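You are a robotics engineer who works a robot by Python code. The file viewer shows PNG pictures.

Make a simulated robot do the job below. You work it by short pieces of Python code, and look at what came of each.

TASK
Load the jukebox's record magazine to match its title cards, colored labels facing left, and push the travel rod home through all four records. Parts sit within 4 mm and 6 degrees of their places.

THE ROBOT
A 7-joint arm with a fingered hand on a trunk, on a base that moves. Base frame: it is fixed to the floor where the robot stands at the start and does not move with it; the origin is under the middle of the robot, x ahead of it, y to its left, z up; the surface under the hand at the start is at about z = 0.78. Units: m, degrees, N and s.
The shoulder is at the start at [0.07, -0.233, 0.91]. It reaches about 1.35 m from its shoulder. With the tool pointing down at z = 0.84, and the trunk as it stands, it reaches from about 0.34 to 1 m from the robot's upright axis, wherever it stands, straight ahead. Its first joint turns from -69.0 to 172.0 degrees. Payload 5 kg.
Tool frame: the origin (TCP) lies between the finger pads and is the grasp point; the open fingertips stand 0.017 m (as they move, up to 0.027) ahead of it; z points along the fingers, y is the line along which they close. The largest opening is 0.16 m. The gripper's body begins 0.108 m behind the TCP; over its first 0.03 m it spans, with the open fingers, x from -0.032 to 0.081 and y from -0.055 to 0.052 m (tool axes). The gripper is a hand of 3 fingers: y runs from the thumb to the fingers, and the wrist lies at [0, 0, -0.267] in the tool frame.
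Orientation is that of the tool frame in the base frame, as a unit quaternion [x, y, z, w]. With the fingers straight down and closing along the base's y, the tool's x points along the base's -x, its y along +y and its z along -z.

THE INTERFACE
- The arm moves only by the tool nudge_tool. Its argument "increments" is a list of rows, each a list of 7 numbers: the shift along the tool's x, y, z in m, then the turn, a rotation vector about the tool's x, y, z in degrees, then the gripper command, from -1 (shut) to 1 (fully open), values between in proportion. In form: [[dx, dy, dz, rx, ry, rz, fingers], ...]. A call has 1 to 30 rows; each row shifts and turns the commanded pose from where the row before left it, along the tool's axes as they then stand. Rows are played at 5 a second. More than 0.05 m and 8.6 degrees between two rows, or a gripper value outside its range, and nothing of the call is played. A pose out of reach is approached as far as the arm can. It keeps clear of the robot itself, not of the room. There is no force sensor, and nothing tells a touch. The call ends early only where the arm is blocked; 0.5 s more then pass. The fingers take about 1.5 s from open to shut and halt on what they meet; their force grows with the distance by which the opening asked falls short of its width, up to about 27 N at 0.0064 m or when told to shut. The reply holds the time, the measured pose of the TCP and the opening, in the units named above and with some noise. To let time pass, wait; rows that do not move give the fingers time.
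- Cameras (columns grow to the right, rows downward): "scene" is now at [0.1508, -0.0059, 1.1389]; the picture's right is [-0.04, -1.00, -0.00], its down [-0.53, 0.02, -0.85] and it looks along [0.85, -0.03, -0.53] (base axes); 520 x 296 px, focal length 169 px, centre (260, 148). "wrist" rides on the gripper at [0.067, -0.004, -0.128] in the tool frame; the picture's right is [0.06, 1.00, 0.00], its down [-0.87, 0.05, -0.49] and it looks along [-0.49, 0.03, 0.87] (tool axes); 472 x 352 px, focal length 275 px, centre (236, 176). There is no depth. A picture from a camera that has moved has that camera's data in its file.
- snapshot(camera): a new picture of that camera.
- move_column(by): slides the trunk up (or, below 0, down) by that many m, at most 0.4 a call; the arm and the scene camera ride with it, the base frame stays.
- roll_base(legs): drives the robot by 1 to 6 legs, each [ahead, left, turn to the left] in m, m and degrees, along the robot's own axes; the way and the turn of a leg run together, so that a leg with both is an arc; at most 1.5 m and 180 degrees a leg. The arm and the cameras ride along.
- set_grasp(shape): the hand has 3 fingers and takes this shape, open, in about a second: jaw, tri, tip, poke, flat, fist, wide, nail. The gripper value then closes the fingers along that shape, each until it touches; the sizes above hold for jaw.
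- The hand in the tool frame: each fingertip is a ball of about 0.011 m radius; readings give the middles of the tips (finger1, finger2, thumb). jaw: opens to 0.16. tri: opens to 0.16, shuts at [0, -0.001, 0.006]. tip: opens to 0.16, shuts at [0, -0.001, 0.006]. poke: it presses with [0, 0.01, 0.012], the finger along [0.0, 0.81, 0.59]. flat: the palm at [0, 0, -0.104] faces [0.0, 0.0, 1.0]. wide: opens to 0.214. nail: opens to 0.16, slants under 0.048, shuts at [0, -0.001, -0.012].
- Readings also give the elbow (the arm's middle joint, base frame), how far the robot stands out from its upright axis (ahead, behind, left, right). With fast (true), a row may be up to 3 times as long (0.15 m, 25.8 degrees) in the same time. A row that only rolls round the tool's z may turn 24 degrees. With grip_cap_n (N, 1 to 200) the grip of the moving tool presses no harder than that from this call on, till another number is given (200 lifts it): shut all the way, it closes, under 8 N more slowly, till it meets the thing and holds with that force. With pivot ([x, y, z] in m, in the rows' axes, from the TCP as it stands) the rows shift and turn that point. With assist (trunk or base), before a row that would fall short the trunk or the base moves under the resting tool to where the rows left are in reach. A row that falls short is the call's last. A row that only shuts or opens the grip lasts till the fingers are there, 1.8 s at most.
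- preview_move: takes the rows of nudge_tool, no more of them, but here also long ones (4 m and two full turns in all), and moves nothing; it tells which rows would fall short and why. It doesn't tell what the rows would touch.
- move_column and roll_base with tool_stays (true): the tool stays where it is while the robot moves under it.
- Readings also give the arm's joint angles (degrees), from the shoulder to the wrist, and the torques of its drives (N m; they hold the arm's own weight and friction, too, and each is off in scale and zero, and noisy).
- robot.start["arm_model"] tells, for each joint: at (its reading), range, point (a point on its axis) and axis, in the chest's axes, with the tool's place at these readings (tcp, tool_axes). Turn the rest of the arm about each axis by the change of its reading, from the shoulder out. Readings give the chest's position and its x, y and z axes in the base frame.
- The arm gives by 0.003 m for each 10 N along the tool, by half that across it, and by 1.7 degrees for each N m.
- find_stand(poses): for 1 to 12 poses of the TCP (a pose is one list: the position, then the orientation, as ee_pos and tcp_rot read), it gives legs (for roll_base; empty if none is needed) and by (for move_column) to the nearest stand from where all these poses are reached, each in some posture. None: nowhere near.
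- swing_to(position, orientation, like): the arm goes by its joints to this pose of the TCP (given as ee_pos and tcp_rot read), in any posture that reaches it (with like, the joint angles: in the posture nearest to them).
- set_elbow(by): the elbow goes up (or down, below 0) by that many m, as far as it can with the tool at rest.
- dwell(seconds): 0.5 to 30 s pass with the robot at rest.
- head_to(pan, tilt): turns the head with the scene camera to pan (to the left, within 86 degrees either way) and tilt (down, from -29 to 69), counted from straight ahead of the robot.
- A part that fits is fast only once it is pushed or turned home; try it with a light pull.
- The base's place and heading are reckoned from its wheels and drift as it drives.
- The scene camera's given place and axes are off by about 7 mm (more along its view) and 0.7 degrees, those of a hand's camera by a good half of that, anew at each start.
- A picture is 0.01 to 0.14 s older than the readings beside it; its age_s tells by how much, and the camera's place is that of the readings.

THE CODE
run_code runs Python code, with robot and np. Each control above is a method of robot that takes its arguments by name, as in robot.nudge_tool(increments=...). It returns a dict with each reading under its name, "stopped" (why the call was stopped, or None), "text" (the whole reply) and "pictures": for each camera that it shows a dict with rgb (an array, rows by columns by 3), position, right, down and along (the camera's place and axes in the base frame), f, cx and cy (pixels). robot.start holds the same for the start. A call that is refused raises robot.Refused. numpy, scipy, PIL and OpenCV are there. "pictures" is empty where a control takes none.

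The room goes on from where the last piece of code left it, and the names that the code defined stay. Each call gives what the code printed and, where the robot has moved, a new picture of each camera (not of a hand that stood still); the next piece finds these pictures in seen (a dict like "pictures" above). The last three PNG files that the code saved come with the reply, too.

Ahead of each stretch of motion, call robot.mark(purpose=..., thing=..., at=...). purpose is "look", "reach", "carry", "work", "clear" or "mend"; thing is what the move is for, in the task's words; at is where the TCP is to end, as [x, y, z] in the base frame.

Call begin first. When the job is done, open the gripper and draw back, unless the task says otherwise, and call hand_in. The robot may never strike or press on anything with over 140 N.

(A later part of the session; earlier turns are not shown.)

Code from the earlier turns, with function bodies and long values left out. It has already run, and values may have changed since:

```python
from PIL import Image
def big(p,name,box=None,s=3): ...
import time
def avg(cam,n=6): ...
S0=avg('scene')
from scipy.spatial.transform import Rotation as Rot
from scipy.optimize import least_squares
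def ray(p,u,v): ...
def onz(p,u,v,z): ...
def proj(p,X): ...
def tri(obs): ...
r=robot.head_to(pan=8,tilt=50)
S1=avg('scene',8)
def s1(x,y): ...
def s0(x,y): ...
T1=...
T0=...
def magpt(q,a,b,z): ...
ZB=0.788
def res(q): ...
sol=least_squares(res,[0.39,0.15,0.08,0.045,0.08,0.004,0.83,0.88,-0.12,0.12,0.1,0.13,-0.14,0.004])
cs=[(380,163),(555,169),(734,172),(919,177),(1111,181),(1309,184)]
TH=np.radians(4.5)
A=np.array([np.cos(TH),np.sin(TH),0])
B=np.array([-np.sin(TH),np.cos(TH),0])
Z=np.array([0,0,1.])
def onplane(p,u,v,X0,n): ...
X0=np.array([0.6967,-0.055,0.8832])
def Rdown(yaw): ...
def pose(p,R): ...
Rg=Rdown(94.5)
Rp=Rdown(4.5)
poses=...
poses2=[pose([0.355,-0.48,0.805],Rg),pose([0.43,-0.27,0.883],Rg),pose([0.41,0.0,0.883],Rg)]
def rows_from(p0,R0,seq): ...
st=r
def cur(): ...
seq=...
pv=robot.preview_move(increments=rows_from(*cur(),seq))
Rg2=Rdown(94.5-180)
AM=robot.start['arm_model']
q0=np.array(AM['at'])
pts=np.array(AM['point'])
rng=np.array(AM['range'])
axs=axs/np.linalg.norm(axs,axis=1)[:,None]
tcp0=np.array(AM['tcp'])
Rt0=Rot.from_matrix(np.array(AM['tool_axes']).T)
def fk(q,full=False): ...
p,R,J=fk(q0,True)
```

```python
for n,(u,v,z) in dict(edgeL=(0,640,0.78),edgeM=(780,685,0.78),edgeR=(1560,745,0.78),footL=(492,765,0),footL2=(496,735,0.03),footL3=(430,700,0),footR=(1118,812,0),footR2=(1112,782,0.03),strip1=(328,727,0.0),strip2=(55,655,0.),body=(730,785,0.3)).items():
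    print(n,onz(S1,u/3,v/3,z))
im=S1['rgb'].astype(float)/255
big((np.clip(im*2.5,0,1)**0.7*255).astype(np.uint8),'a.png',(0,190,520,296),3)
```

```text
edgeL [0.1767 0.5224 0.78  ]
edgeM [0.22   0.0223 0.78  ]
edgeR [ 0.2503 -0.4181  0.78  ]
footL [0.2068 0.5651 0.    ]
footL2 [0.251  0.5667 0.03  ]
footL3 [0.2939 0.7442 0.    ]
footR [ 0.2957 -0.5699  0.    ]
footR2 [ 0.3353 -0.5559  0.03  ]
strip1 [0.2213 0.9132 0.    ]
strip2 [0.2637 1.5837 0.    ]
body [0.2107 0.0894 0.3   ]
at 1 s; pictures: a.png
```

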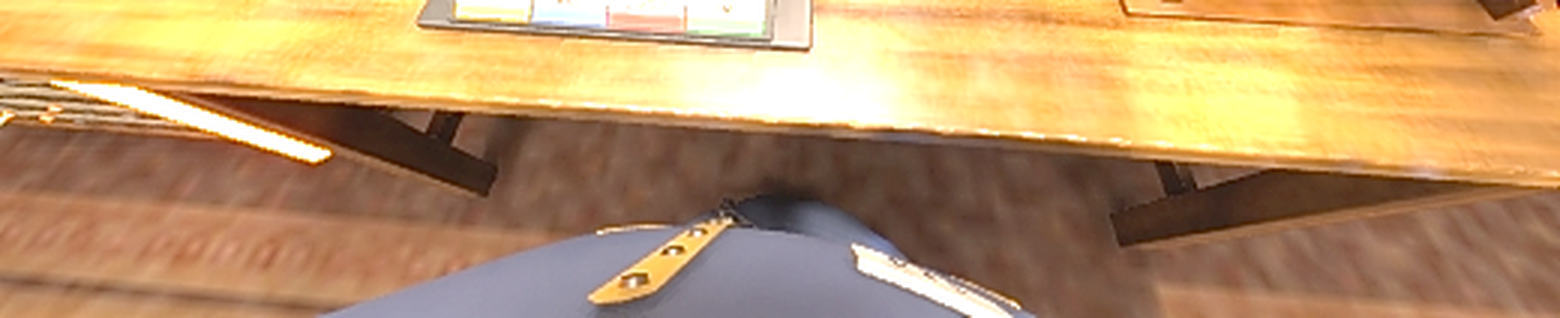

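```python
def Rtilt(yaw,phi): # tool z leans towards tool -x by phi
    return Rdown(yaw)*Rot.from_euler('y',-phi,degrees=True)
Rr=Rtilt(94.5,25); print(Rr.as_matrix())
seqA=[([0.714,-0.249,1.03],Rg,0),([0.714,-0.249,0.945],Rg,0),([0.395,0.228,1.08],Rp,0),([0.395,0.228,0.945],Rp,0),([0.655,0.524,1.03],Rg,0),([0.655,0.524,0.945],Rg,0),([0.655,0.524,1.1],Rg,0),([0.398,0.178,1.15],Rp,0),([0.398,0.178,0.945],Rp,0),([0.697,-0.055,1.0],Rg,0),([0.405,0.076,1.05],Rp,0),([0.405,0.076,0.945],Rp,0)]
seqB=[([0.405,0.076,1.0],Rp,0),([0.358,-0.48,0.9],Rr,0),([0.358,-0.48,0.805],Rr,0),([0.435,-0.27,0.883],Rr,0),([0.412,0.0,0.883],Rr,0)]
for sh in ([0,0.2,0],[0,0.2,0.1],[0,0.25,0],[0,0.25,0.1],[0,0.25,0.2],[-0.03,0.28,0.0],[-0.03,0.28,0.1]):
    for sq in (seqA,seqB):
        try:
            s2=[(np.array(p)-sh,R,g) for p,R,g in sq]
            print(sh,robot.preview_move(increments=rows_from(*cur(),s2))['text'].split('\n')[0])
        except robot.Refused as e: print(sh,'ref',e)
```

```text
[[ 0.0711 -0.9969 -0.0332]
 [-0.9035 -0.0785  0.4213]
 [-0.4226  0.     -0.9063]]
[0, 0.2, 0] would fall short: row 1, 2, 5, 6, 7, 8 (row 1: joint 3, 5 at its end (1 is at the shoulder); short by 0.073 m and 15.0 degrees; another posture of the arm reaches the last pose; with assist the robot looks for a place from which the rows are in reach)
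[0, 0.2, 0] would fall short: row 2, 3, 4, 5 (row 2: joint 1, 5 at its end (1 is at the shoulder); short by 0.407 m and 67.0 degrees; another posture of the arm reaches the last pose; with assist the robot looks for a place from which the rows are in reach)
[0, 0.2, 0.1] would fall short: row 5, 7 (row 5: the arm would meet the robot's body; short by 0.012 m and 3.0 degrees; the last pose is in reach with the trunk moved by -0.05 m; with assist the robot looks for a place from which the rows are in reach)
[0, 0.2, 0.1] would fall short: row 2, 3, 4, 5 (row 2: joint 1, 4 at its end (1 is at the shoulder); short by 0.508 m and 83.0 degrees; the last pose is in reach with the trunk moved by -0.1 m; with assist the robot looks for a place from which the rows are in reach)
[0, 0.25, 0] would fall short: row 1, 2, 7, 8 (row 1: joint 3, 5 at its end (1 is at the shoulder); short by 0.137 m and 26.0 degrees; another posture of the arm reaches the last pose; with assist the robot looks for a place from which the rows are in reach)
[0, 0.25, 0] would fall short: row 2, 3, 4, 5 (row 2: joint 1, 5 at its end (1 is at the shoulder); short by 0.469 m and 77.0 degrees; another posture of the arm reaches the last pose; with assist the robot looks for a place from which the rows are in reach)
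[0, 0.25, 0.1] would fall short: row 1, 12 (row 1: joint 3, 5 at its end (1 is at the shoulder); short by 0.013 m and 2.0 degrees; the last pose is in reach with the trunk moved by -0.05 m; with assist the robot looks for a place from which the rows are in reach)
[0, 0.25, 0.1] would fall short: row 2, 3, 4, 5 (row 2: joint 1, 4 at its end (1 is at the shoulder); short by 0.519 m and 85.0 degrees; the last pose is in reach with the trunk moved by -0.05 m; with assist the robot looks for a place from which the rows are in reach)
[0, 0.25, 0.2] would fall short: row 4, 9, 10, 11, 12 (row 4: joint 4 at its end (1 is at the shoulder); short by 0.031 m and 0.0 degrees; the last pose is in reach with the trunk moved by -0.15 m; with assist the robot looks for a place from which the rows are in reach)
[0, 0.25, 0.2] would fall short: row 1, 2, 3, 4, 5 (row 1: joint 1, 4 at its end (1 is at the shoulder); short by 0.037 m and 0.0 degrees; the last pose is in reach with the trunk moved by -0.15 m; with assist the robot looks for a place from which the rows are in reach)
[-0.03, 0.28, 0.0] would fall short: row 1, 2, 3, 8 (row 1: joint 3, 5 at its end (1 is at the shoulder); short by 0.182 m and 32.0 degrees; another posture of the arm reaches the last pose; with assist the robot looks for a place from which the rows are in reach)
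[-0.03, 0.28, 0.0] would fall short: row 2, 3, 4, 5 (row 2: joint 1, 5 at its end (1 is at the shoulder); short by 0.491 m and 80.0 degrees; another posture of the arm reaches the last pose; with assist the robot looks for a place from which the rows are in reach)
[-0.03, 0.28, 0.1] would fall short: row 1 (row 1: joint 3, 5 at its end (1 is at the shoulder); short by 0.047 m and 8.0 degrees; another posture of the arm reaches the last pose; with assist the robot looks for a place from which the rows are in reach)
[-0.03, 0.28, 0.1] would fall short: row 2, 3, 4, 5 (row 2: joint 1, 5 at its end (1 is at the shoulder); short by 0.423 m and 69.0 degrees; another posture of the arm reaches the last pose; with assist the robot looks for a place from which the rows are in reach)
at 1 s; pictures: scene, wrist
```

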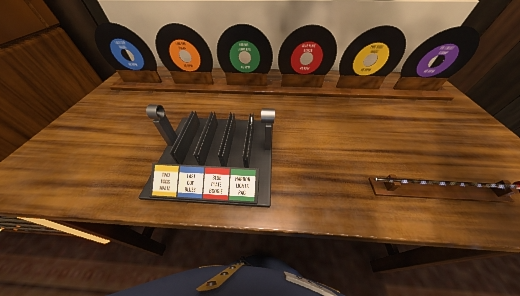

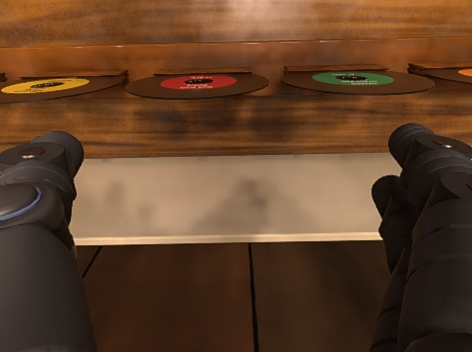

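```python
def rodr(a,t):
    K=np.array([[0,-a[2],a[1]],[a[2],0,-a[0]],[-a[1],a[0],0]]);return np.eye(3)+np.sin(t)*K+(1-np.cos(t))*K@K
Rt0m=Rt0.as_matrix()
def fkj(q):
    R=np.eye(3);t=np.zeros(3);J=[];W=[]
    for i in range(7):
        J.append(R@pts[i]+t);W.append(R@axs[i])
        Ri=rodr(axs[i],np.radians(q[i]-q0[i]))
        t=R@(pts[i]-Ri@pts[i])+t;R=R@Ri
    p=R@tcp0+t;J=np.array(J);W=np.array(W)
    return p,R@Rt0m,J,np.vstack([np.cross(W,p-J).T,W.T])
def rv(M):
    return Rot.from_matrix(M).as_rotvec()
def ik(p,Rm,q,it=40,center=0.0):
    q=q.copy()
    for k in range(it):
        pp,RR,J,Jac=fkj(q)
        e=np.r_[p-pp,rv(Rm@RR.T)]
        if np.linalg.norm(e)<1e-4 and center==0: break
        Jp=Jac.T@np.linalg.inv(Jac@Jac.T+1e-4*np.eye(6))
        dq=np.degrees(Jp@e)
        if center and k<it-6:
            m1=q-rng[:,0];m2=rng[:,1]-q
            g=np.exp(-np.clip(m1,-5,200)/10)-np.exp(-np.clip(m2,-5,200)/10)
            g=(np.eye(7)-Jp@Jac)@g
            dq+=center*g/(np.linalg.norm(g)+0.02)
        n=np.abs(dq).max()
        if n>15:dq*=15/n
        q+=dq
    return q,np.linalg.norm(e)
def marg(q): return np.minimum(q-rng[:,0],rng[:,1]-q).min()
CH=np.array([0.002,-0.0008,0.909])
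rs=np.random.RandomState(0)
def sols(p,R,sh,n=14):
    out=[]
    for k in range(n):
        q=rs.uniform(rng[:,0],rng[:,1]) if k else q0.copy()
        q,e=ik(np.array(p)-CH-sh,R.as_matrix(),q,50,center=3)
        q=(q-rng.mean(1)+180)%360-180+rng.mean(1)
        if e<2e-3 and marg(q)>0 and not any(np.abs(q-o).max()<15 for o in out): out.append(q)
    return out
keys=dict(yel=([0.714,-0.249,0.945],Rg),blue=([0.655,0.524,0.945],Rg),s1=([0.395,0.228,0.945],Rp),s2hi=([0.398,0.178,1.14],Rp),s4=([0.405,0.076,0.945],Rp),rod=([0.358,-0.48,0.805],Rr),rodend=([0.412,0.0,0.883],Rr))
t=time.time()
for sh in ([0,0,0],[-0.03,0.26,0.1]):
    print(sh)
    for k,(p,R) in keys.items():
        for q in sols(p,R,np.array(sh)): print(' ',k,q.round(0),round(marg(q)),'elbow',(fkj(q)[2][3]+CH+sh).round(2))
print(time.time()-t)
```

```text
[0, 0, 0]
  yel [ 150.   30. -135.  101.  -74.   46.  -38.] 10 elbow [ 0.34 -0.49  1.33]
  s1 [148.   3. -94. 114. -58.  51. 120.] 22 elbow [ 0.37 -0.22  1.39]
  s2hi [ 164.    6. -101.  100.  -69.   72.   97.] 6 elbow [ 0.23 -0.26  1.45]
  s4 [148.  18. -96. 126. -60.  51. 114.] 18 elbow [ 0.36 -0.37  1.37]
  rod [ 18. 146. -35. 135. -28.  53. -51.] 1 elbow [-0.04 -0.56  1.35]
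  rod [ 34. 125. -26. 134. -62.  51. -55.] 10 elbow [-0.08 -0.7   1.19]
  rod [149.  -1. 106. 134.  59.  51. -39.] 10 elbow [ 0.37 -0.25  1.39]
  rodend [133.  44. -92. 141. -51.  35.  25.] 3 elbow [ 0.38 -0.59  1.21]
  rodend [107.  39. -59. 141. -77.  34.  24.] 3 elbow [ 0.5  -0.56  1.06]
  rodend [ 149.   42. -112.  141.  -36.   35.   25.] 3 elbow [ 0.31 -0.58  1.28]
  rodend [-37. 137.  76. 141. -42.  35.  25.] 3 elbow [ 0.34 -0.59  1.25]
[-0.03, 0.26, 0.1]
  yel [ 144.   47. -141.   92.  -83.   33.  -63.] 1 elbow [ 0.3  -0.37  1.32]
  yel [-30. 139.  24.  94. -69.  40. -59.] 8 elbow [ 0.28 -0.33  1.37]
  yel [139.  -8. 128.  96.  56.  45.   0.] 15 elbow [0.42 0.08 1.42]
  blue [ 136.   -8. -117.   86.  -59.   48.    1.] 15 elbow [0.43 0.14 1.4 ]
  s1 [ 144.   28. -104.  138.  -59.   40.  111.] 6 elbow [ 0.35 -0.2   1.42]
  s2hi [ 161.   32. -107.  124.  -73.   62.   88.] 9 elbow [ 0.21 -0.24  1.48]
  s4 [ 151.   44. -114.  142.  -68.   42.   93.] 2 elbow [ 0.26 -0.34  1.38]
  s4 [-25. 137.  60. 142. -64.  42.  93.] 2 elbow [ 0.24 -0.33  1.4 ]
  rod [141.  26. 108. 104.  59.  52. -38.] 25 elbow [ 0.35 -0.25  1.39]
  rod [ 28. 115. -40. 102. -79.  45. -96.] 5 elbow [-0.04 -0.49  1.22]
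  rodend [ 139.   75. -113.  142.  -69.   38.  -16.] 2 elbow [ 0.17 -0.5   1.14]
  rodend [156. -16. 133. 142.  59.  38. -15.] 2 elbow [0.28 0.15 1.5 ]
  rodend [ -9. 116.  25. 142. -50.  38. -16.] 2 elbow [ 0.11 -0.47  1.27]
2.4479548931121826
at 1 s; pictures: none, as the robot has not moved
```

```python
rng[1,0]=-10
def rel(p,R,sd):
    Rz=Rot.from_euler('z',-sd[3],degrees=True)
    return Rz.apply(np.array(p)-[sd[0],sd[1],0])-CH-[0,0,sd[2]],(Rz*R).as_matrix()
keysR=[([0.714,-0.249,0.945],Rg),([0.714,-0.249,1.03],Rg),([0.395,0.228,1.05],Rp),([0.395,0.228,0.945],Rp),([0.655,0.524,0.945],Rg),([0.655,0.524,1.08],Rg),([0.398,0.178,1.14],Rp),([0.405,0.076,1.05],Rp),([0.405,0.076,0.945],Rp)]
keysD=[([0.412,0.0,0.883],Rr),([0.435,-0.27,0.883],Rr),([0.358,-0.48,0.805],Rr)]
def evalst(sd,keys,q=None):
    q=q0.copy() if q is None else q;ms=[];qs=[]
    for p,R in keys:
        pp,Rm=rel(p,R,sd)
        q,e=ik(pp,Rm,q,30,center=3)
        ms.append(marg(q) if e<3e-3 else -99);qs.append(q)
    return np.array(ms),qs
out=[]
t=time.time()
for dx in (-0.05,-0.12,-0.2):
  for dy in (0.0,0.1,0.2):
    for dz in (0,0.1,0.2,0.3):
      for h in (0,15):
        m,qs=evalst((dx,dy,dz,h),keysR+keysD)
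        out.append((m[:9].min(),m[9:].min(),dx,dy,dz,h,m.round(0)))
out.sort(key=lambda o:-o[0])
for o in out[:25]: print(np.round(o[:6],2),o[6])
print(time.time()-t)
```

```text
[ 2.12  7.77 -0.2   0.2   0.3  15.  ] [ 6.  2. 16. 15. 10.  7. 17. 12. 10. 13.  8. 34.]
[-0.08  1.84 -0.12  0.1   0.3  15.  ] [ 6.  4. 15. 13.  2. -0. 15.  5.  4.  2. 14. 28.]
[-1.45  3.52 -0.12  0.2   0.3  15.  ] [ 3. -1.  7.  6. 13. 11.  9.  2. -0.  4. 15. 30.]
[-2.42 -8.02 -0.05  0.1   0.2  15.  ] [ 0. -2. 12.  8.  3.  0. 15.  3. -2. -8.  3. 18.]
[-3.06  1.3  -0.05  0.2   0.3   0.  ] [11.  9.  8.  6. -2. -3.  9.  1. -1.  1.  6. 16.]
[-3.16 -6.91 -0.2   0.2   0.2  15.  ] [ 1. -3. 19. 16.  8.  3. 13. 10. 11. 13. -7. 23.]
[-3.77  0.77 -0.12  0.1   0.2  15.  ] [ 3.  0. 19. 15.  1. -4. 18. 10.  5.  1.  1. 24.]
[-4.08 -6.68 -0.05  0.1   0.3  15.  ] [ 4.  1.  8.  7.  4.  3.  8. -2. -4. -7.  8. 23.]
[-4.28 -1.73 -0.12  0.2   0.2  15.  ] [-2. -4. 12.  7. 12.  8. 13.  6.  1.  2. -2. 23.]
[-4.71 -4.22 -0.05  0.2   0.2   0.  ] [ 7.  5. 12.  8. -3. -5. 15.  5.  1.  0. -4. -2.]
[ -5.91 -12.63  -0.05   0.1    0.1   15.  ] [ -3.  -6.  19.  12.   1.  -4.  11.  10.   2.  -6. -13.  14.]
[-6.32  9.48 -0.2   0.1   0.3  15.  ] [ 8.  5. 23. 22. -3. -6. 21. 15. 13. 12.  9. 29.]
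[-6.85  4.35 -0.12  0.2   0.3   0.  ] [12.  9. 15. 14. -5. -7. 16.  9.  8. 10. 10.  4.]
[ -8.24 -23.83  -0.05   0.2    0.1    0.  ] [  5.   2.  18.  12.  -4.  -8.  12.  13.   5.   2. -11. -24.]
[ -8.46 -13.47  -0.12   0.1    0.1   15.  ] [ -1.  -4.  19.  18.  -2.  -8.  11.  13.  10.   3. -13.  16.]
[-8.89 -4.92 -0.05  0.2   0.3  15.  ] [-1. -5.  0. -2. 14. 13.  1. -7. -9. -5. 16. 25.]
[-9.77 -2.08 -0.2   0.1   0.2  15.  ] [  5.   1.  22.  23.  -5. -10.  18.  16.  15.  11.  -2.  21.]
[ -9.81 -21.68  -0.2    0.2    0.1   15.  ] [ -4. -10.  15.  19.   5.  -3.   7.   7.  11.   9. -22.  -6.]
[-9.84 -9.34 -0.12  0.2   0.2   0.  ] [  9.   6.  19.  15.  -6. -10.  20.  13.   9.   9.   3.  -9.]
[-10.01  -6.35  -0.05   0.2    0.2   15.  ] [ -6. -10.   5.  -0.  13.  11.   9.  -2.  -7.  -6.   5.  18.]
[-10.29  -5.05  -0.05   0.     0.3   15.  ] [  9.   7.  18.  17.  -8. -10.  17.   5.   3.  -5.   1.  13.]
[-10.55 -38.57  -0.05   0.2    0.     0.  ] [  0.  -5.  12.  18.  -7. -11.   1.   6.  12.   7. -17. -39.]
[-11.98 -15.06  -0.2    0.1    0.1   15.  ] [ -0.  -4.  19.  22.  -9. -12.  12.  13.  16.  13. -13. -15.]
[-12.08 -21.12  -0.12   0.2    0.1   15.  ] [ -6. -12.  16.  11.   9.   3.   6.   5.   6.   4. -21.  11.]
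[-12.83 -29.09  -0.12   0.1    0.    15.  ] [ -4. -13.  12.  20.  -7.  -9.   2.   5.  13.   8. -26. -29.]
7.760212659835815
at 1 s; pictures: none, as the robot has not moved
```

```python
out=[]
t=time.time()
for dx in (0,-0.06,-0.12,-0.18):
  for dy in (0.0,0.1,0.2,0.27):
    for dz in (0.25,0.32,0.4,0.5):
      for h in (0,5,12,20):
        m,qs=evalst((dx,dy,dz,h),keysR+keysD)
        out.append((m[:9].min(),m[9:].min(),dx,dy,dz,h,m.round(0)))
out.sort(key=lambda o:-min(o[0],o[1]))
for o in out[:30]: print(np.round(o[:6],2),o[6])
print(time.time()-t)
```

```text
[ 8.94 22.85 -0.18  0.27  0.5  12.  ] [18. 11. 12. 16. 14. 14.  9.  9. 13. 23. 26. 34.]
[ 7.23 20.64 -0.18  0.2   0.5  12.  ] [18. 12. 15. 19.  7.  7. 12. 10. 14. 21. 28. 37.]
[ 6.58 16.28 -0.18  0.1   0.5  20.  ] [16. 10. 18. 22.  7.  7. 13.  9. 13. 16. 28. 43.]
[ 6.43 15.32 -0.18  0.2   0.4  12.  ] [11.  7. 14. 15.  7.  6. 13.  9. 10. 15. 17. 31.]
[ 6.18 17.89 -0.18  0.2   0.5  20.  ] [15.  8. 11. 15. 18. 18.  8.  6. 10. 18. 35. 44.]
[ 6.04 16.01 -0.18  0.27  0.4  12.  ] [11.  6. 10. 12. 14. 14. 10.  8.  9. 18. 16. 31.]
[ 5.57 23.69 -0.18  0.27  0.5   5.  ] [19. 14. 15. 19.  6.  6. 13. 13. 16. 25. 24. 25.]
[ 5.01 10.67 -0.18  0.1   0.4  20.  ] [10.  5. 17. 18.  7.  6. 15.  8. 10. 11. 23. 37.]
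[ 4.96 18.81 -0.12  0.27  0.5   5.  ] [18. 13.  8. 12.  8.  8.  5.  5.  9. 19. 24. 29.]
[ 4.94 12.35 -0.18  0.27  0.4   5.  ] [14.  9. 14. 15.  6.  5. 14. 12. 13. 20. 14. 12.]
[ 4.83 20.41 -0.18  0.27  0.5  20.  ] [15.  6.  7. 12. 21. 20.  5.  6. 10. 20. 36. 46.]
[ 4.43  8.76 -0.18  0.2   0.32 12.  ] [ 8.  4. 15. 14.  7.  5. 16. 10.  9. 13.  9. 30.]
[ 3.74  4.76 -0.12  0.27  0.32  5.  ] [ 8.  5.  8.  7.  8.  7. 10.  5.  4. 10.  5. 20.]
[ 3.7  13.33 -0.12  0.27  0.4   5.  ] [12.  8.  7.  8.  8.  8.  7.  4.  5. 13. 14. 21.]
[ 2.64 14.13 -0.12  0.2   0.5  12.  ] [16. 11.  9. 13.  9.  9.  5.  3.  7. 14. 31. 44.]
[ 3.67  2.61 -0.18  0.27  0.32  5.  ] [10.  6. 15. 14.  5.  4. 17. 13. 12. 18.  5.  3.]
[ 2.46  7.15 -0.18  0.27  0.32 12.  ] [ 6.  2. 11. 11. 14. 12. 13.  9.  8. 15.  7. 31.]
[ 2.45  9.95 -0.12  0.1   0.5  20.  ] [14.  8. 12. 16.  9.  9.  7.  2.  7. 10. 22. 38.]
[ 2.1  20.74 -0.12  0.27  0.5   0.  ] [20. 15. 11. 15.  2.  2.  8.  8. 12. 21. 24. 24.]
[ 2.03 12.48 -0.18  0.2   0.4  20.  ] [ 7.  2. 10. 11. 18. 17.  9.  5.  6. 12. 27. 37.]
[ 1.97 12.04 -0.12  0.27  0.4   0.  ] [14. 11. 10. 11.  2.  2.  9.  6.  8. 15. 14. 12.]
[ 1.48 16.43 -0.12  0.27  0.5  12.  ] [16.  9.  5.  9. 16. 16.  1.  2.  6. 16. 31. 43.]
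[ 1.37  5.19 -0.12  0.2   0.32 12.  ] [ 6.  3.  8.  7.  9.  8.  9.  2.  1.  5. 14. 34.]
[ 1.35  7.69 -0.18  0.1   0.32 20.  ] [ 6.  1. 18. 17.  6.  4. 17.  9.  8.  8. 17. 31.]
[ 1.33  8.31 -0.12  0.2   0.4  12.  ] [10.  6.  7.  9.  9.  9.  6.  1.  3.  8. 22. 39.]
[ 1.19  2.34 -0.12  0.27  0.32  0.  ] [11.  8. 11. 10.  2.  1. 12.  7.  6. 13.  7.  2.]
[ 1.13  3.73 -0.12  0.1   0.4  20.  ] [ 8.  3. 11. 12.  9.  8.  8.  1.  3.  4. 17. 32.]
[ 0.95 16.74 -0.12  0.2   0.5   5.  ] [18. 14. 12. 16.  1.  1.  8.  6. 10. 17. 27. 32.]
[ 0.65 11.08 -0.12  0.2   0.4   5.  ] [13. 10. 11. 12.  1.  1. 10.  5.  6. 11. 16. 23.]
[ 0.19  3.8  -0.12  0.2   0.25 12.  ] [ 3.  0. 11.  8.  9.  6. 13.  5.  2.  4.  4. 29.]
20.6444149017334
at 1 s; pictures: none, as the robot has not moved
```

```python
from scipy.interpolate import PchipInterpolator
from scipy.spatial.transform import Slerp
def gv(gap): return float(np.clip(2*gap/0.16-1,-1,1))
G=[1.0]
def path(wps,vmax=0.035,wmax=7.5,start=None,nmin=2,ease=2.0):
    """wps: list of (p,R,g). smooth path through them, with eased ends"""
    p0,R0=start if start else cur()
    P=np.array([p0]+[w[0] for w in wps],float);Rs=[R0]+[w[1] for w in wps];gs=[G[0]]+[w[2] for w in wps]
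    RV=np.array([(R*R0.inv()).as_rotvec(degrees=True) for R in Rs])
    d=np.maximum(np.maximum(np.linalg.norm(np.diff(P,axis=0),axis=1)/vmax,np.linalg.norm(np.diff(RV,axis=0),axis=1)/wmax),0.05)
    s=np.r_[0,np.cumsum(d)]
    f=PchipInterpolator(s,np.c_[P,RV,gs])
    ss=np.linspace(0,s[-1],600);Y=f(ss)
    dd=np.maximum(np.maximum(np.linalg.norm(np.diff(Y[:,:3],axis=0),axis=1)/vmax,np.linalg.norm(np.diff(Y[:,3:6],axis=0),axis=1)/wmax),1e-6)
    L=np.r_[0,np.cumsum(dd)]
    n=max(nmin,int(np.ceil(L[-1]+ease)))
    v=np.minimum(1,np.minimum(np.arange(n)+0.7,n-np.arange(n)-0.3)/(ease+0.5))
    u=np.cumsum(v)/v.sum()*L[-1]
    Y=f(np.interp(u,L,ss))
    seq=[(y[:3],Rot.from_rotvec(y[3:6],degrees=True)*R0,float(np.clip(y[6],-1,1))) for y in Y]
    return seq,rows_from(p0,R0,seq)
def show(r):
    p,R=np.array(r['ee_pos']),Rot.from_quat(r['tcp_rot'])
    print('t',r['clock'],'p',p,'eul',(R*Rot.from_quat([0,1,0,0]).inv()).as_euler('zyx',degrees=True).round(2),'gap',r['finger_gap'],'stopped',r['stopped'])
    print(' q',r['joint angles'],'tq',r['joint torques'],'chest',r['chest position']);print(' tips',r['fingertips'])
def go(wps,check=True,extra=None,**kw):
    global st
    seq,rows=path(wps,**kw)
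    assert len(rows)<=30,len(rows)
    if check:
        t=robot.preview_move(increments=rows)['text'].split('\n')[0]
        if 'short' in t and 'no row' not in t.lower(): print('PREVIEW',t);return None
    r=robot.nudge_tool(increments=rows,**(extra or {}));st=r;G[0]=rows[-1][6];show(r);return r
LOG={}
def wsnap(name,n=4):
    rr=[robot.snapshot(camera='wrist') for i in range(n)]
    ps=[x['pictures']['wrist'] for x in rr];p=dict(ps[-1])
    p['rgb']=np.mean([q['rgb'].astype(float) for q in ps],0).round().astype(np.uint8)
    for k in ('position','right','down','along'): p[k]=np.mean([q[k] for q in ps],0)
    src=[x for x in rr if 'ee_pos' in x] or [st]
    p['p']=np.mean([x['ee_pos'] for x in src],0);p['R']=Rot.from_quat([x['tcp_rot'] for x in src]).mean();p['tips']=np.array(src[-1]['fingertips'])
    LOG[name]=p;return p
Rg=Rdown(94.7)
seq,rows=path([([0.7145,-0.249,1.02],Rg,gv(0.045))]);print(len(rows));print(robot.preview_move(increments=rows)['text'])
robot.mark(purpose="reach",thing="yellow record (Two Eggs Waltz)",at=[0.7145,-0.249,0.945])
r=go([([0.7145,-0.249,1.02],Rg,gv(0.045))],check=False)
W1=wsnap('W1');big(W1,'a.png',s=3);print({k:v for k,v in W1.items() if k!='rgb'})
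```

```text
15
every row is in reach
fingertips at the last pose, as now bent (base frame): [[0.624, -0.27, 1.016], [0.622, -0.24, 1.016], [0.804, -0.24, 1.018]]
t 5.3 p [ 0.7119 -0.2481  1.0238] eul [94.46  0.17  0.16] gap 0.0454 stopped None
 q [157.1, 24.1, -141.3, 95.9, -73.9, 55.9, -43.0] tq [36.42, -9.05, 12.71, -15.77, 0.3, 0.06, 0.11] chest [0.0041, -0.0028, 0.9103]
 tips [[0.0146, 0.0328, 0.0055], [-0.0148, 0.0336, 0.0064], [0.0001, -0.0356, 0.0051]]
{'position': array([ 0.7227, -0.3152,  1.1507]), 'right': array([-0.99  , -0.1413,  0.0022]), 'down': array([-0.1219,  0.8612,  0.4935]), 'along': array([-0.0717,  0.4883, -0.8697]), 'f': 274.9, 'cx': 236.0, 'cy': 176.0, 'age_s': 0.08, 'p': array([ 0.7119, -0.2481,  1.0238]), 'R': Rotation.from_matrix(array([[ 0.0777, -0.997 , -0.0029],
                            [-0.997 , -0.0777,  0.0027],
                            [-0.0029,  0.0027, -1.    ]])), 'tips': array([[ 0.0146,  0.0328,  0.0055],
       [-0.0148,  0.0336,  0.0064],
       [ 0.0001, -0.0356,  0.0051]])}
at 5 s; pictures: scene, wrist, a.png
```

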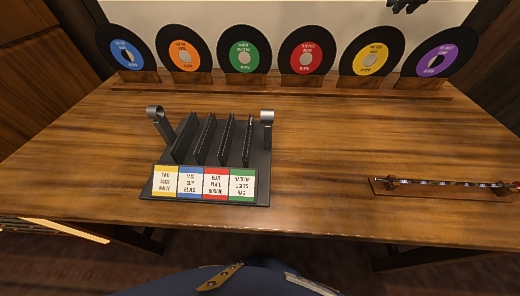

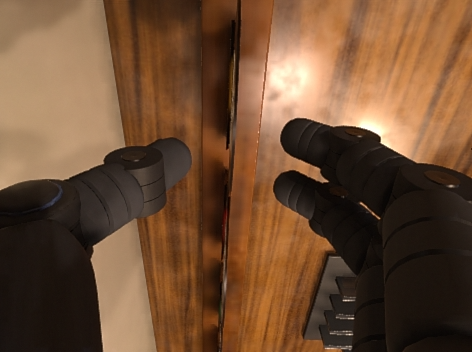

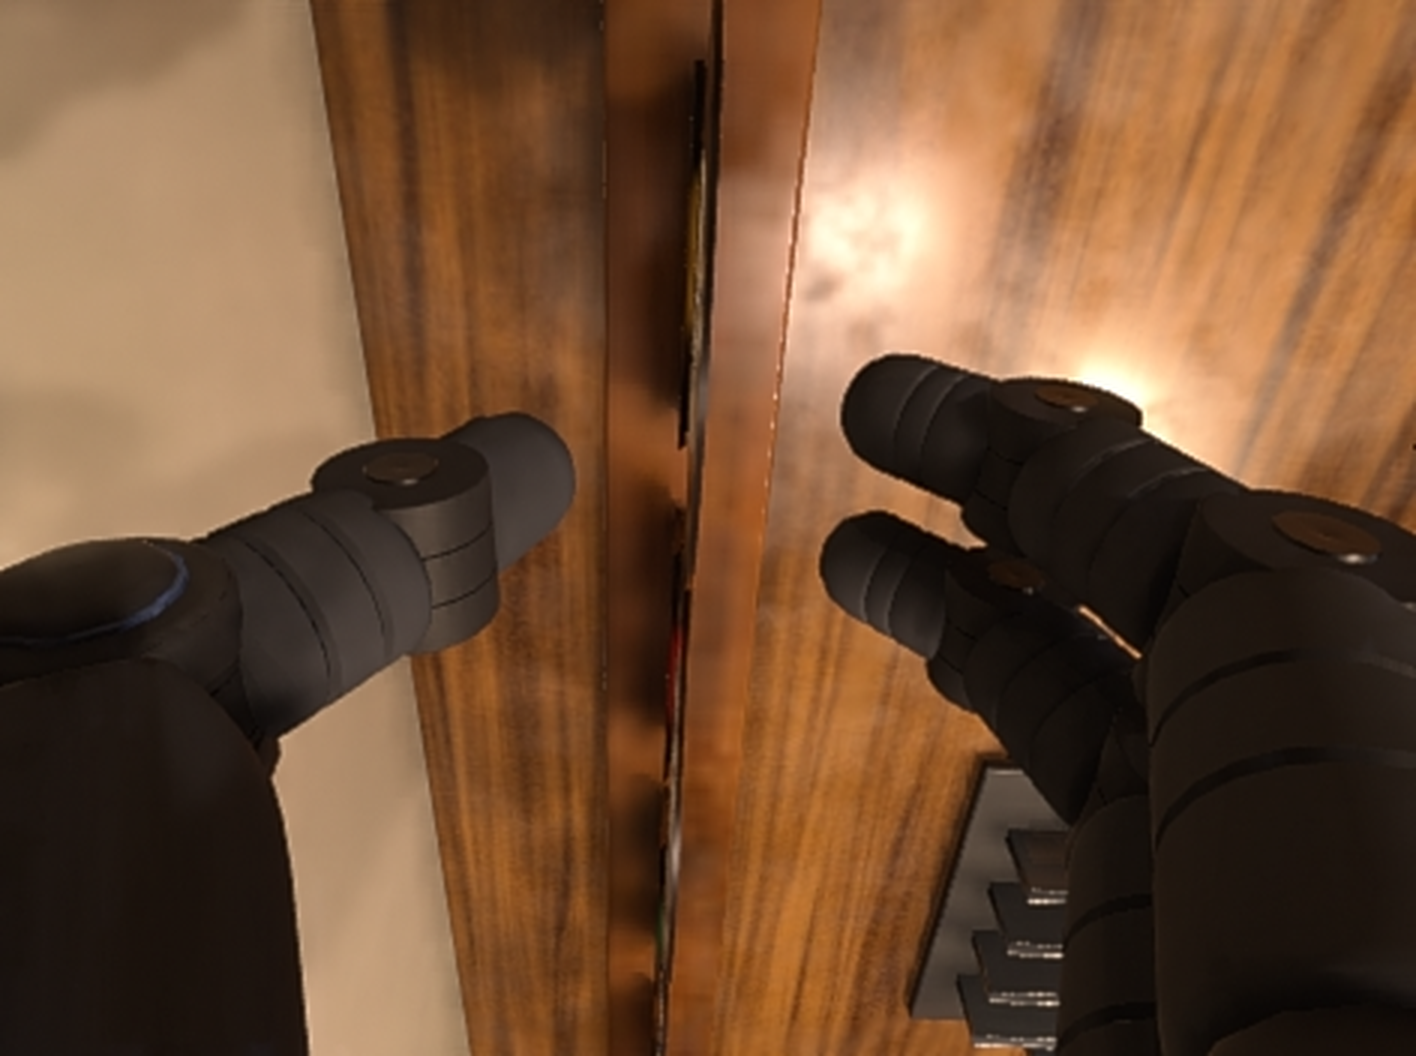

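```python
from PIL import ImageDraw
def t2w(p,x): return p['p']+p['R'].apply(np.array(x,float))
def over(p,name,lines=(),ptsl=(),circles=(),box=None,s=3,gain=1.0,gamma=1.0):
    a=p['rgb'].astype(float)/255
    a=(np.clip(a*gain,0,1)**gamma*255).astype(np.uint8)
    im=Image.fromarray(a)
    box=box or (0,0,im.width,im.height)
    im=im.crop(box);im=im.resize((int(im.width*s),int(im.height*s)),Image.BICUBIC);d=ImageDraw.Draw(im)
    f=lambda X:(proj(p,X)-box[:2])*s
    for L in lines: d.line([tuple(x) for x in f(np.array(L))],fill=(0,255,0),width=1)
    for X in ptsl:
        u,v=f(X)[0];d.line([(u-5,v),(u+5,v)],fill=(0,255,255));d.line([(u,v-5),(u,v+5)],fill=(0,255,255))
    for X,rad in circles:
        u,v=f(X)[0];rr=rad*p['f']/((X-p['position'])@p['along'])*s;d.ellipse([u-rr,v-rr,u+rr,v+rr],outline=(255,0,255))
    im.save(name)
def circ(c,u,v,r,n=72,a0=0,a1=360):
    t=np.radians(np.linspace(a0,a1,n));return np.array(c)+r*(np.outer(np.cos(t),u)+np.outer(np.sin(t),v))
print('cam in tool',W1['R'].inv().apply(W1['position']-W1['p']),[W1['R'].inv().apply(W1[k]) for k in('right','down','along')])
over(W1,'a.png',circles=[(t2w(W1,x),0.011) for x in W1['tips']],box=(150,90,330,230),s=8,gamma=0.6)
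over(W1,'b.png',box=(190,0,280,180),s=8,gamma=0.7)
over(W1,'c.png',box=(190,172,280,352),s=8,gamma=0.7)
print(robot.snapshot(camera='wrist').keys())
```

```text
cam in tool [ 0.0674 -0.0052 -0.1271] [array([0.0639, 0.998 , 0.0003]), array([-0.8695,  0.0559, -0.4908]), array([-0.4898,  0.0312,  0.8712])]
dict_keys(['stopped', 'text', 'taken', 'pictures'])
at 5 s; pictures: a.png, b.png, c.png
```

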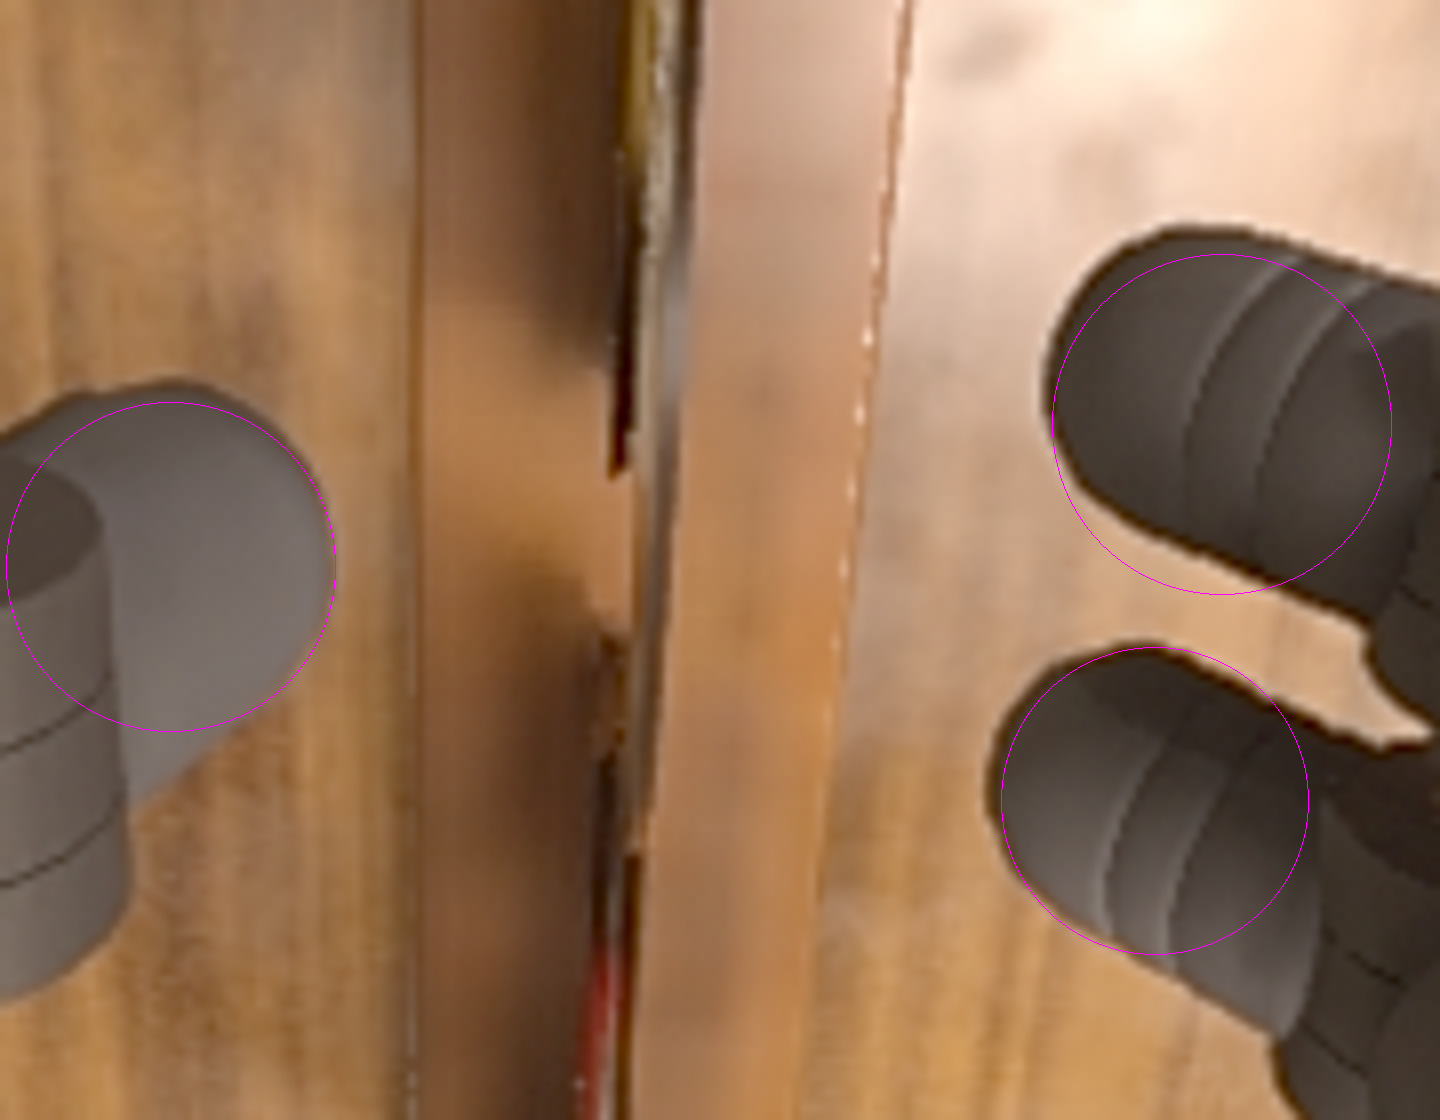

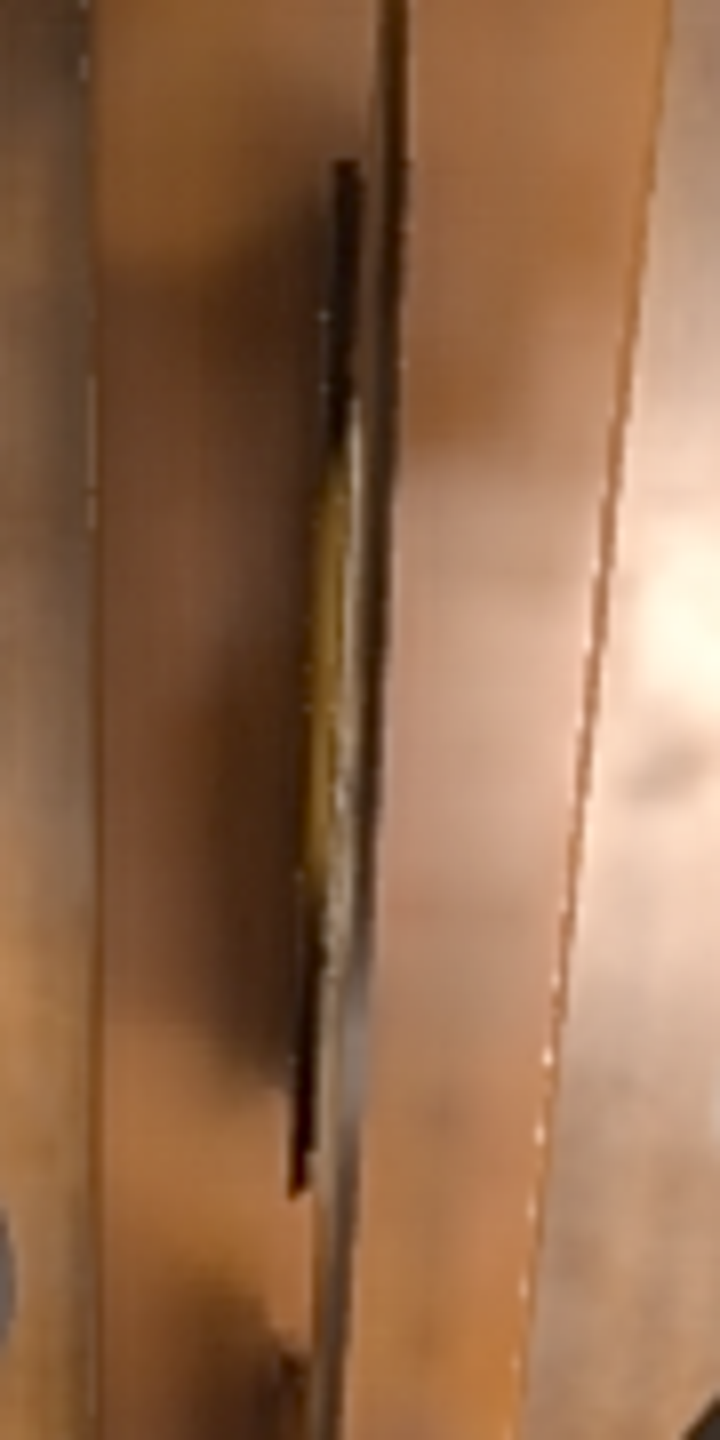

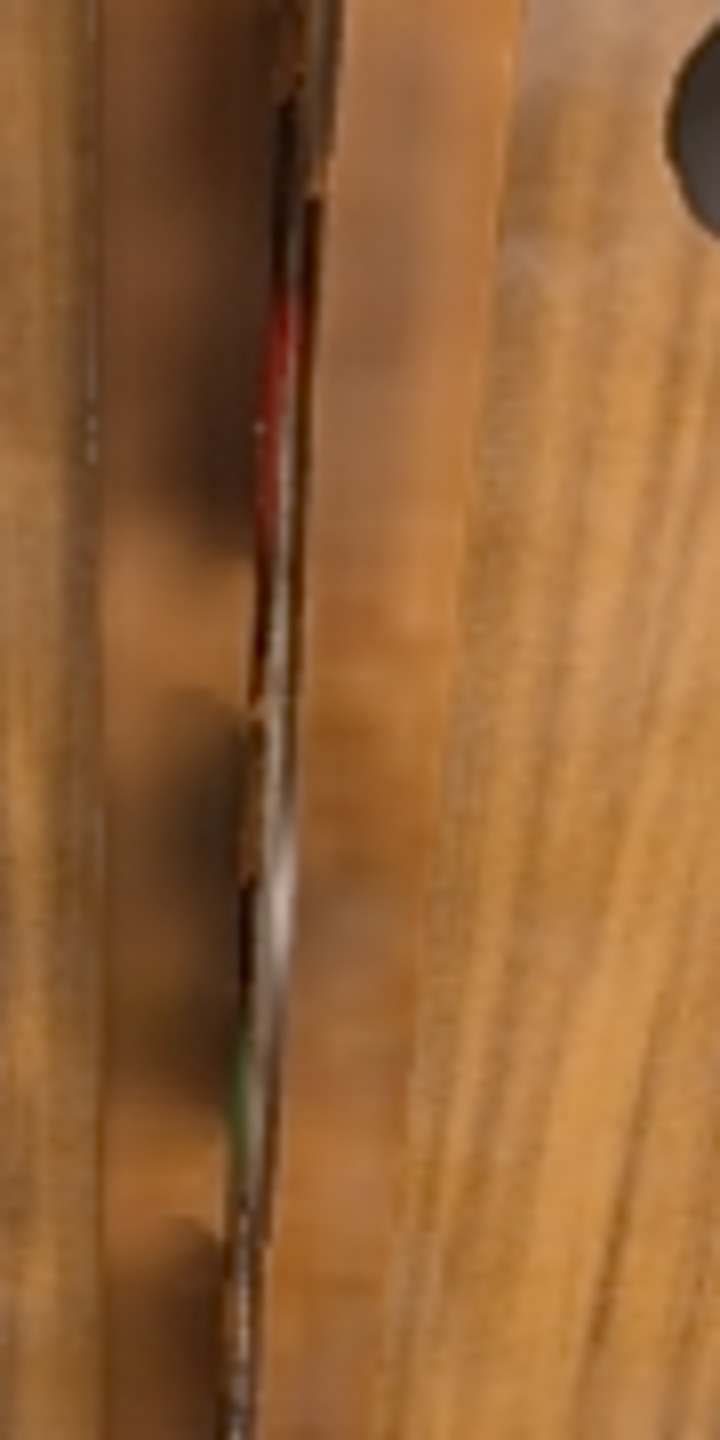

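```python
def ab(X): return np.array([X@A,X@B,X[2]])
for n,(u,v,z) in dict(bl0=(190+88/8,60/8,0.79),bl1=(190+100/8,1400/8,0.79),bl2=(190+103/8,172+1400/8,0.79),br0=(190+668/8,20/8,0.79),br1=(190+522/8,1400/8,0.79),br2=(190+372/8,172+1400/8,0.79),st0=(190+345/8,160/8,0.832),st1=(190+298/8,1195/8,0.832),st2=(190+280/8,172+100/8,0.832),st3=(190+252/8,172+700/8,0.832)).items():
    print(n,ab(onz(W1,u,v,z)))
c=np.array([0.7136,-0.2489,0.883])
def oncyl(p,u,v,c,n,r):
    o,d=ray(p,u,v);o2=o-c;o2-=n*(o2@n);d2=d-n*(d@n)
    a_,b_,c_=d2@d2,2*o2@d2,o2@o2-r*r;D=b_*b_-4*a_*c_
    return o+d*(-b_-np.sqrt(max(D,0)))/(2*a_)
for u,v in [(396,40),(390,400),(378,700),(360,1000),(347,1200),(335,1400)]:
    print('rim',ab(oncyl(W1,190+u/8,v/8,c,A,0.0875)))
print('tcp',ab(W1['p']),'cam',ab(W1['position']),'c',ab(c))
over(W1,'a.png',box=(215,0,255,200),s=7,gamma=0.55)
a=W1['rgb'][0:352,212:252].astype(float)/255
Image.fromarray((a**0.6*255).astype(np.uint8)).resize((40*24,352*3),Image.BICUBIC).save('a.png')
```

```text
bl0 [ 0.7348 -0.3807  0.79  ]
bl1 [ 0.7324 -0.1653  0.79  ]
bl2 [0.73   0.2954 0.79  ]
br0 [ 0.6544 -0.3905  0.79  ]
br1 [ 0.6532 -0.1702  0.79  ]
br2 [0.6518 0.2908 0.79  ]
st0 [ 0.6979 -0.3708  0.832 ]
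st1 [ 0.6971 -0.2284  0.832 ]
st2 [ 0.6976 -0.1763  0.832 ]
st3 [ 0.6971 -0.0347  0.832 ]
rim [ 0.6934 -0.3802  0.9263]
rim [ 0.6924 -0.3541  0.9548]
rim [ 0.6921 -0.3327  0.9657]
rim [ 0.6921 -0.3087  0.9704]
rim [ 0.6921 -0.2896  0.9693]
rim [ 0.6918 -0.2641  0.9608]
tcp [ 0.6902 -0.3032  1.0238] cam [ 0.6957 -0.3709  1.1507] c [ 0.6919 -0.3041  0.883 ]
at 5 s; pictures: a.png
```

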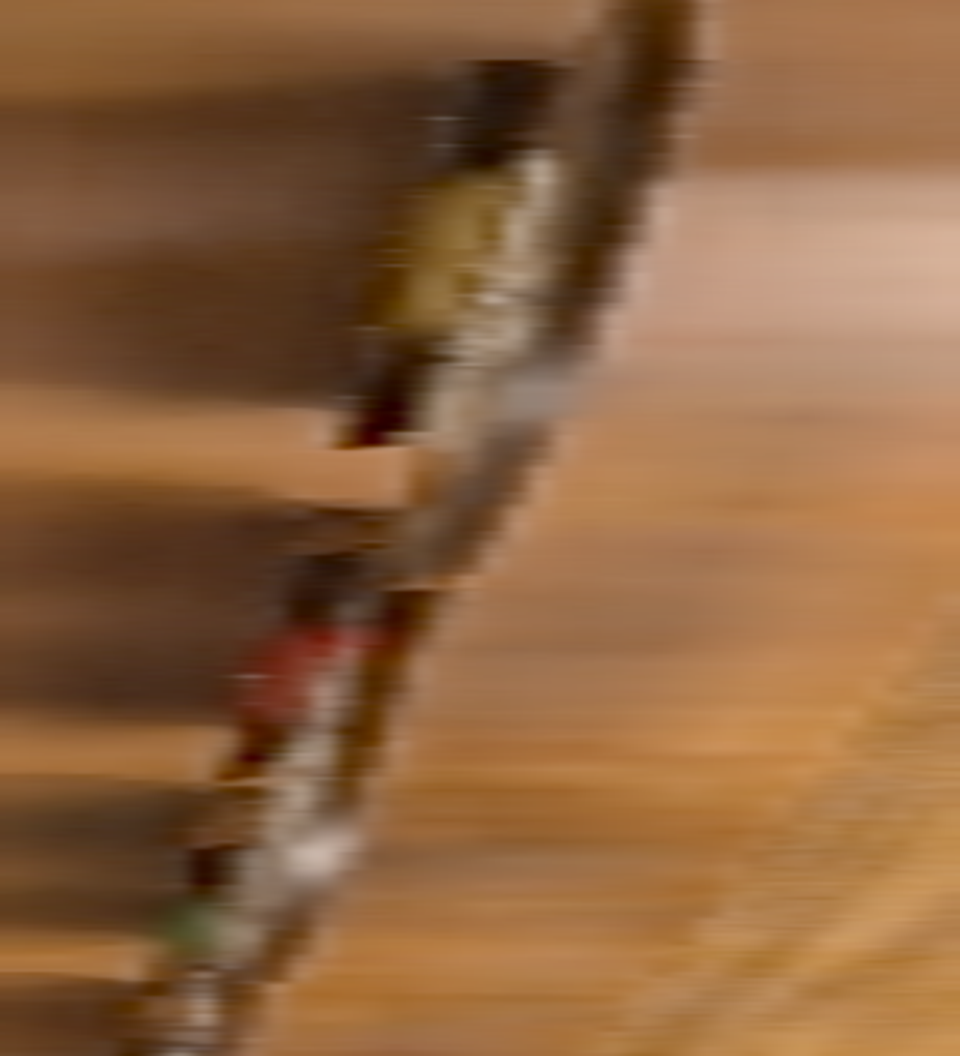

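```python
def W(a,b,z): return a*A+b*B+z*Z
def grip(g,n=1,**kw):
    global st
    r=robot.nudge_tool(increments=[[0,0,0,0,0,0,g]]*n,**kw);st=r;G[0]=g;show(r);return r
def go(wps,check=True,extra=None,**kw):
    global st
    seq,rows=path(wps,**kw)
    assert len(rows)<=30,len(rows)
    if check:
        t=robot.preview_move(increments=rows)['text'].split('\n')[0]
        if 'every row' not in t: print('PREVIEW',t);return None
    r=robot.nudge_tool(increments=rows,**(extra or {}));st=r;G[0]=rows[-1][6];show(r);print(' ab',ab(np.array(r['ee_pos'])),'err',np.array(r['ee_pos'])-wps[-1][0]);return r
Rg=Rdown(94.65)
r=go([(W(0.6915,-0.302,0.99),Rg,gv(0.035)),(W(0.6915,-0.302,0.946),Rg,gv(0.025))],vmax=0.025)
W2=wsnap('W2');S2=avg('scene')
over(W2,'a.png',circles=[(t2w(W2,x),0.011) for x in W2['tips']],gamma=0.7)
over(S2,'b.png',box=(320,0,440,100),s=8,gamma=0.7,circles=[(t2w(W2,x),0.011) for x in W2['tips']])
```

```text
t 7.0 p [ 0.7141 -0.2468  0.9441] eul [94.62 -0.34 -0.31] gap 0.0254 stopped None
 q [151.4, 29.3, -136.0, 102.1, -72.5, 46.9, -36.3] tq [38.11, -9.81, 15.38, -14.69, 0.25, 0.12, 0.12] chest [0.0032, -0.0034, 0.9099]
 tips [[0.015, 0.0224, 0.0058], [-0.0149, 0.0221, 0.0058], [0.0002, -0.024, 0.0037]]
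 ab [ 0.6925 -0.3021  0.9441] err [ 0.001   0.     -0.0019]
at 7 s; pictures: scene, wrist, a.png, b.png
```

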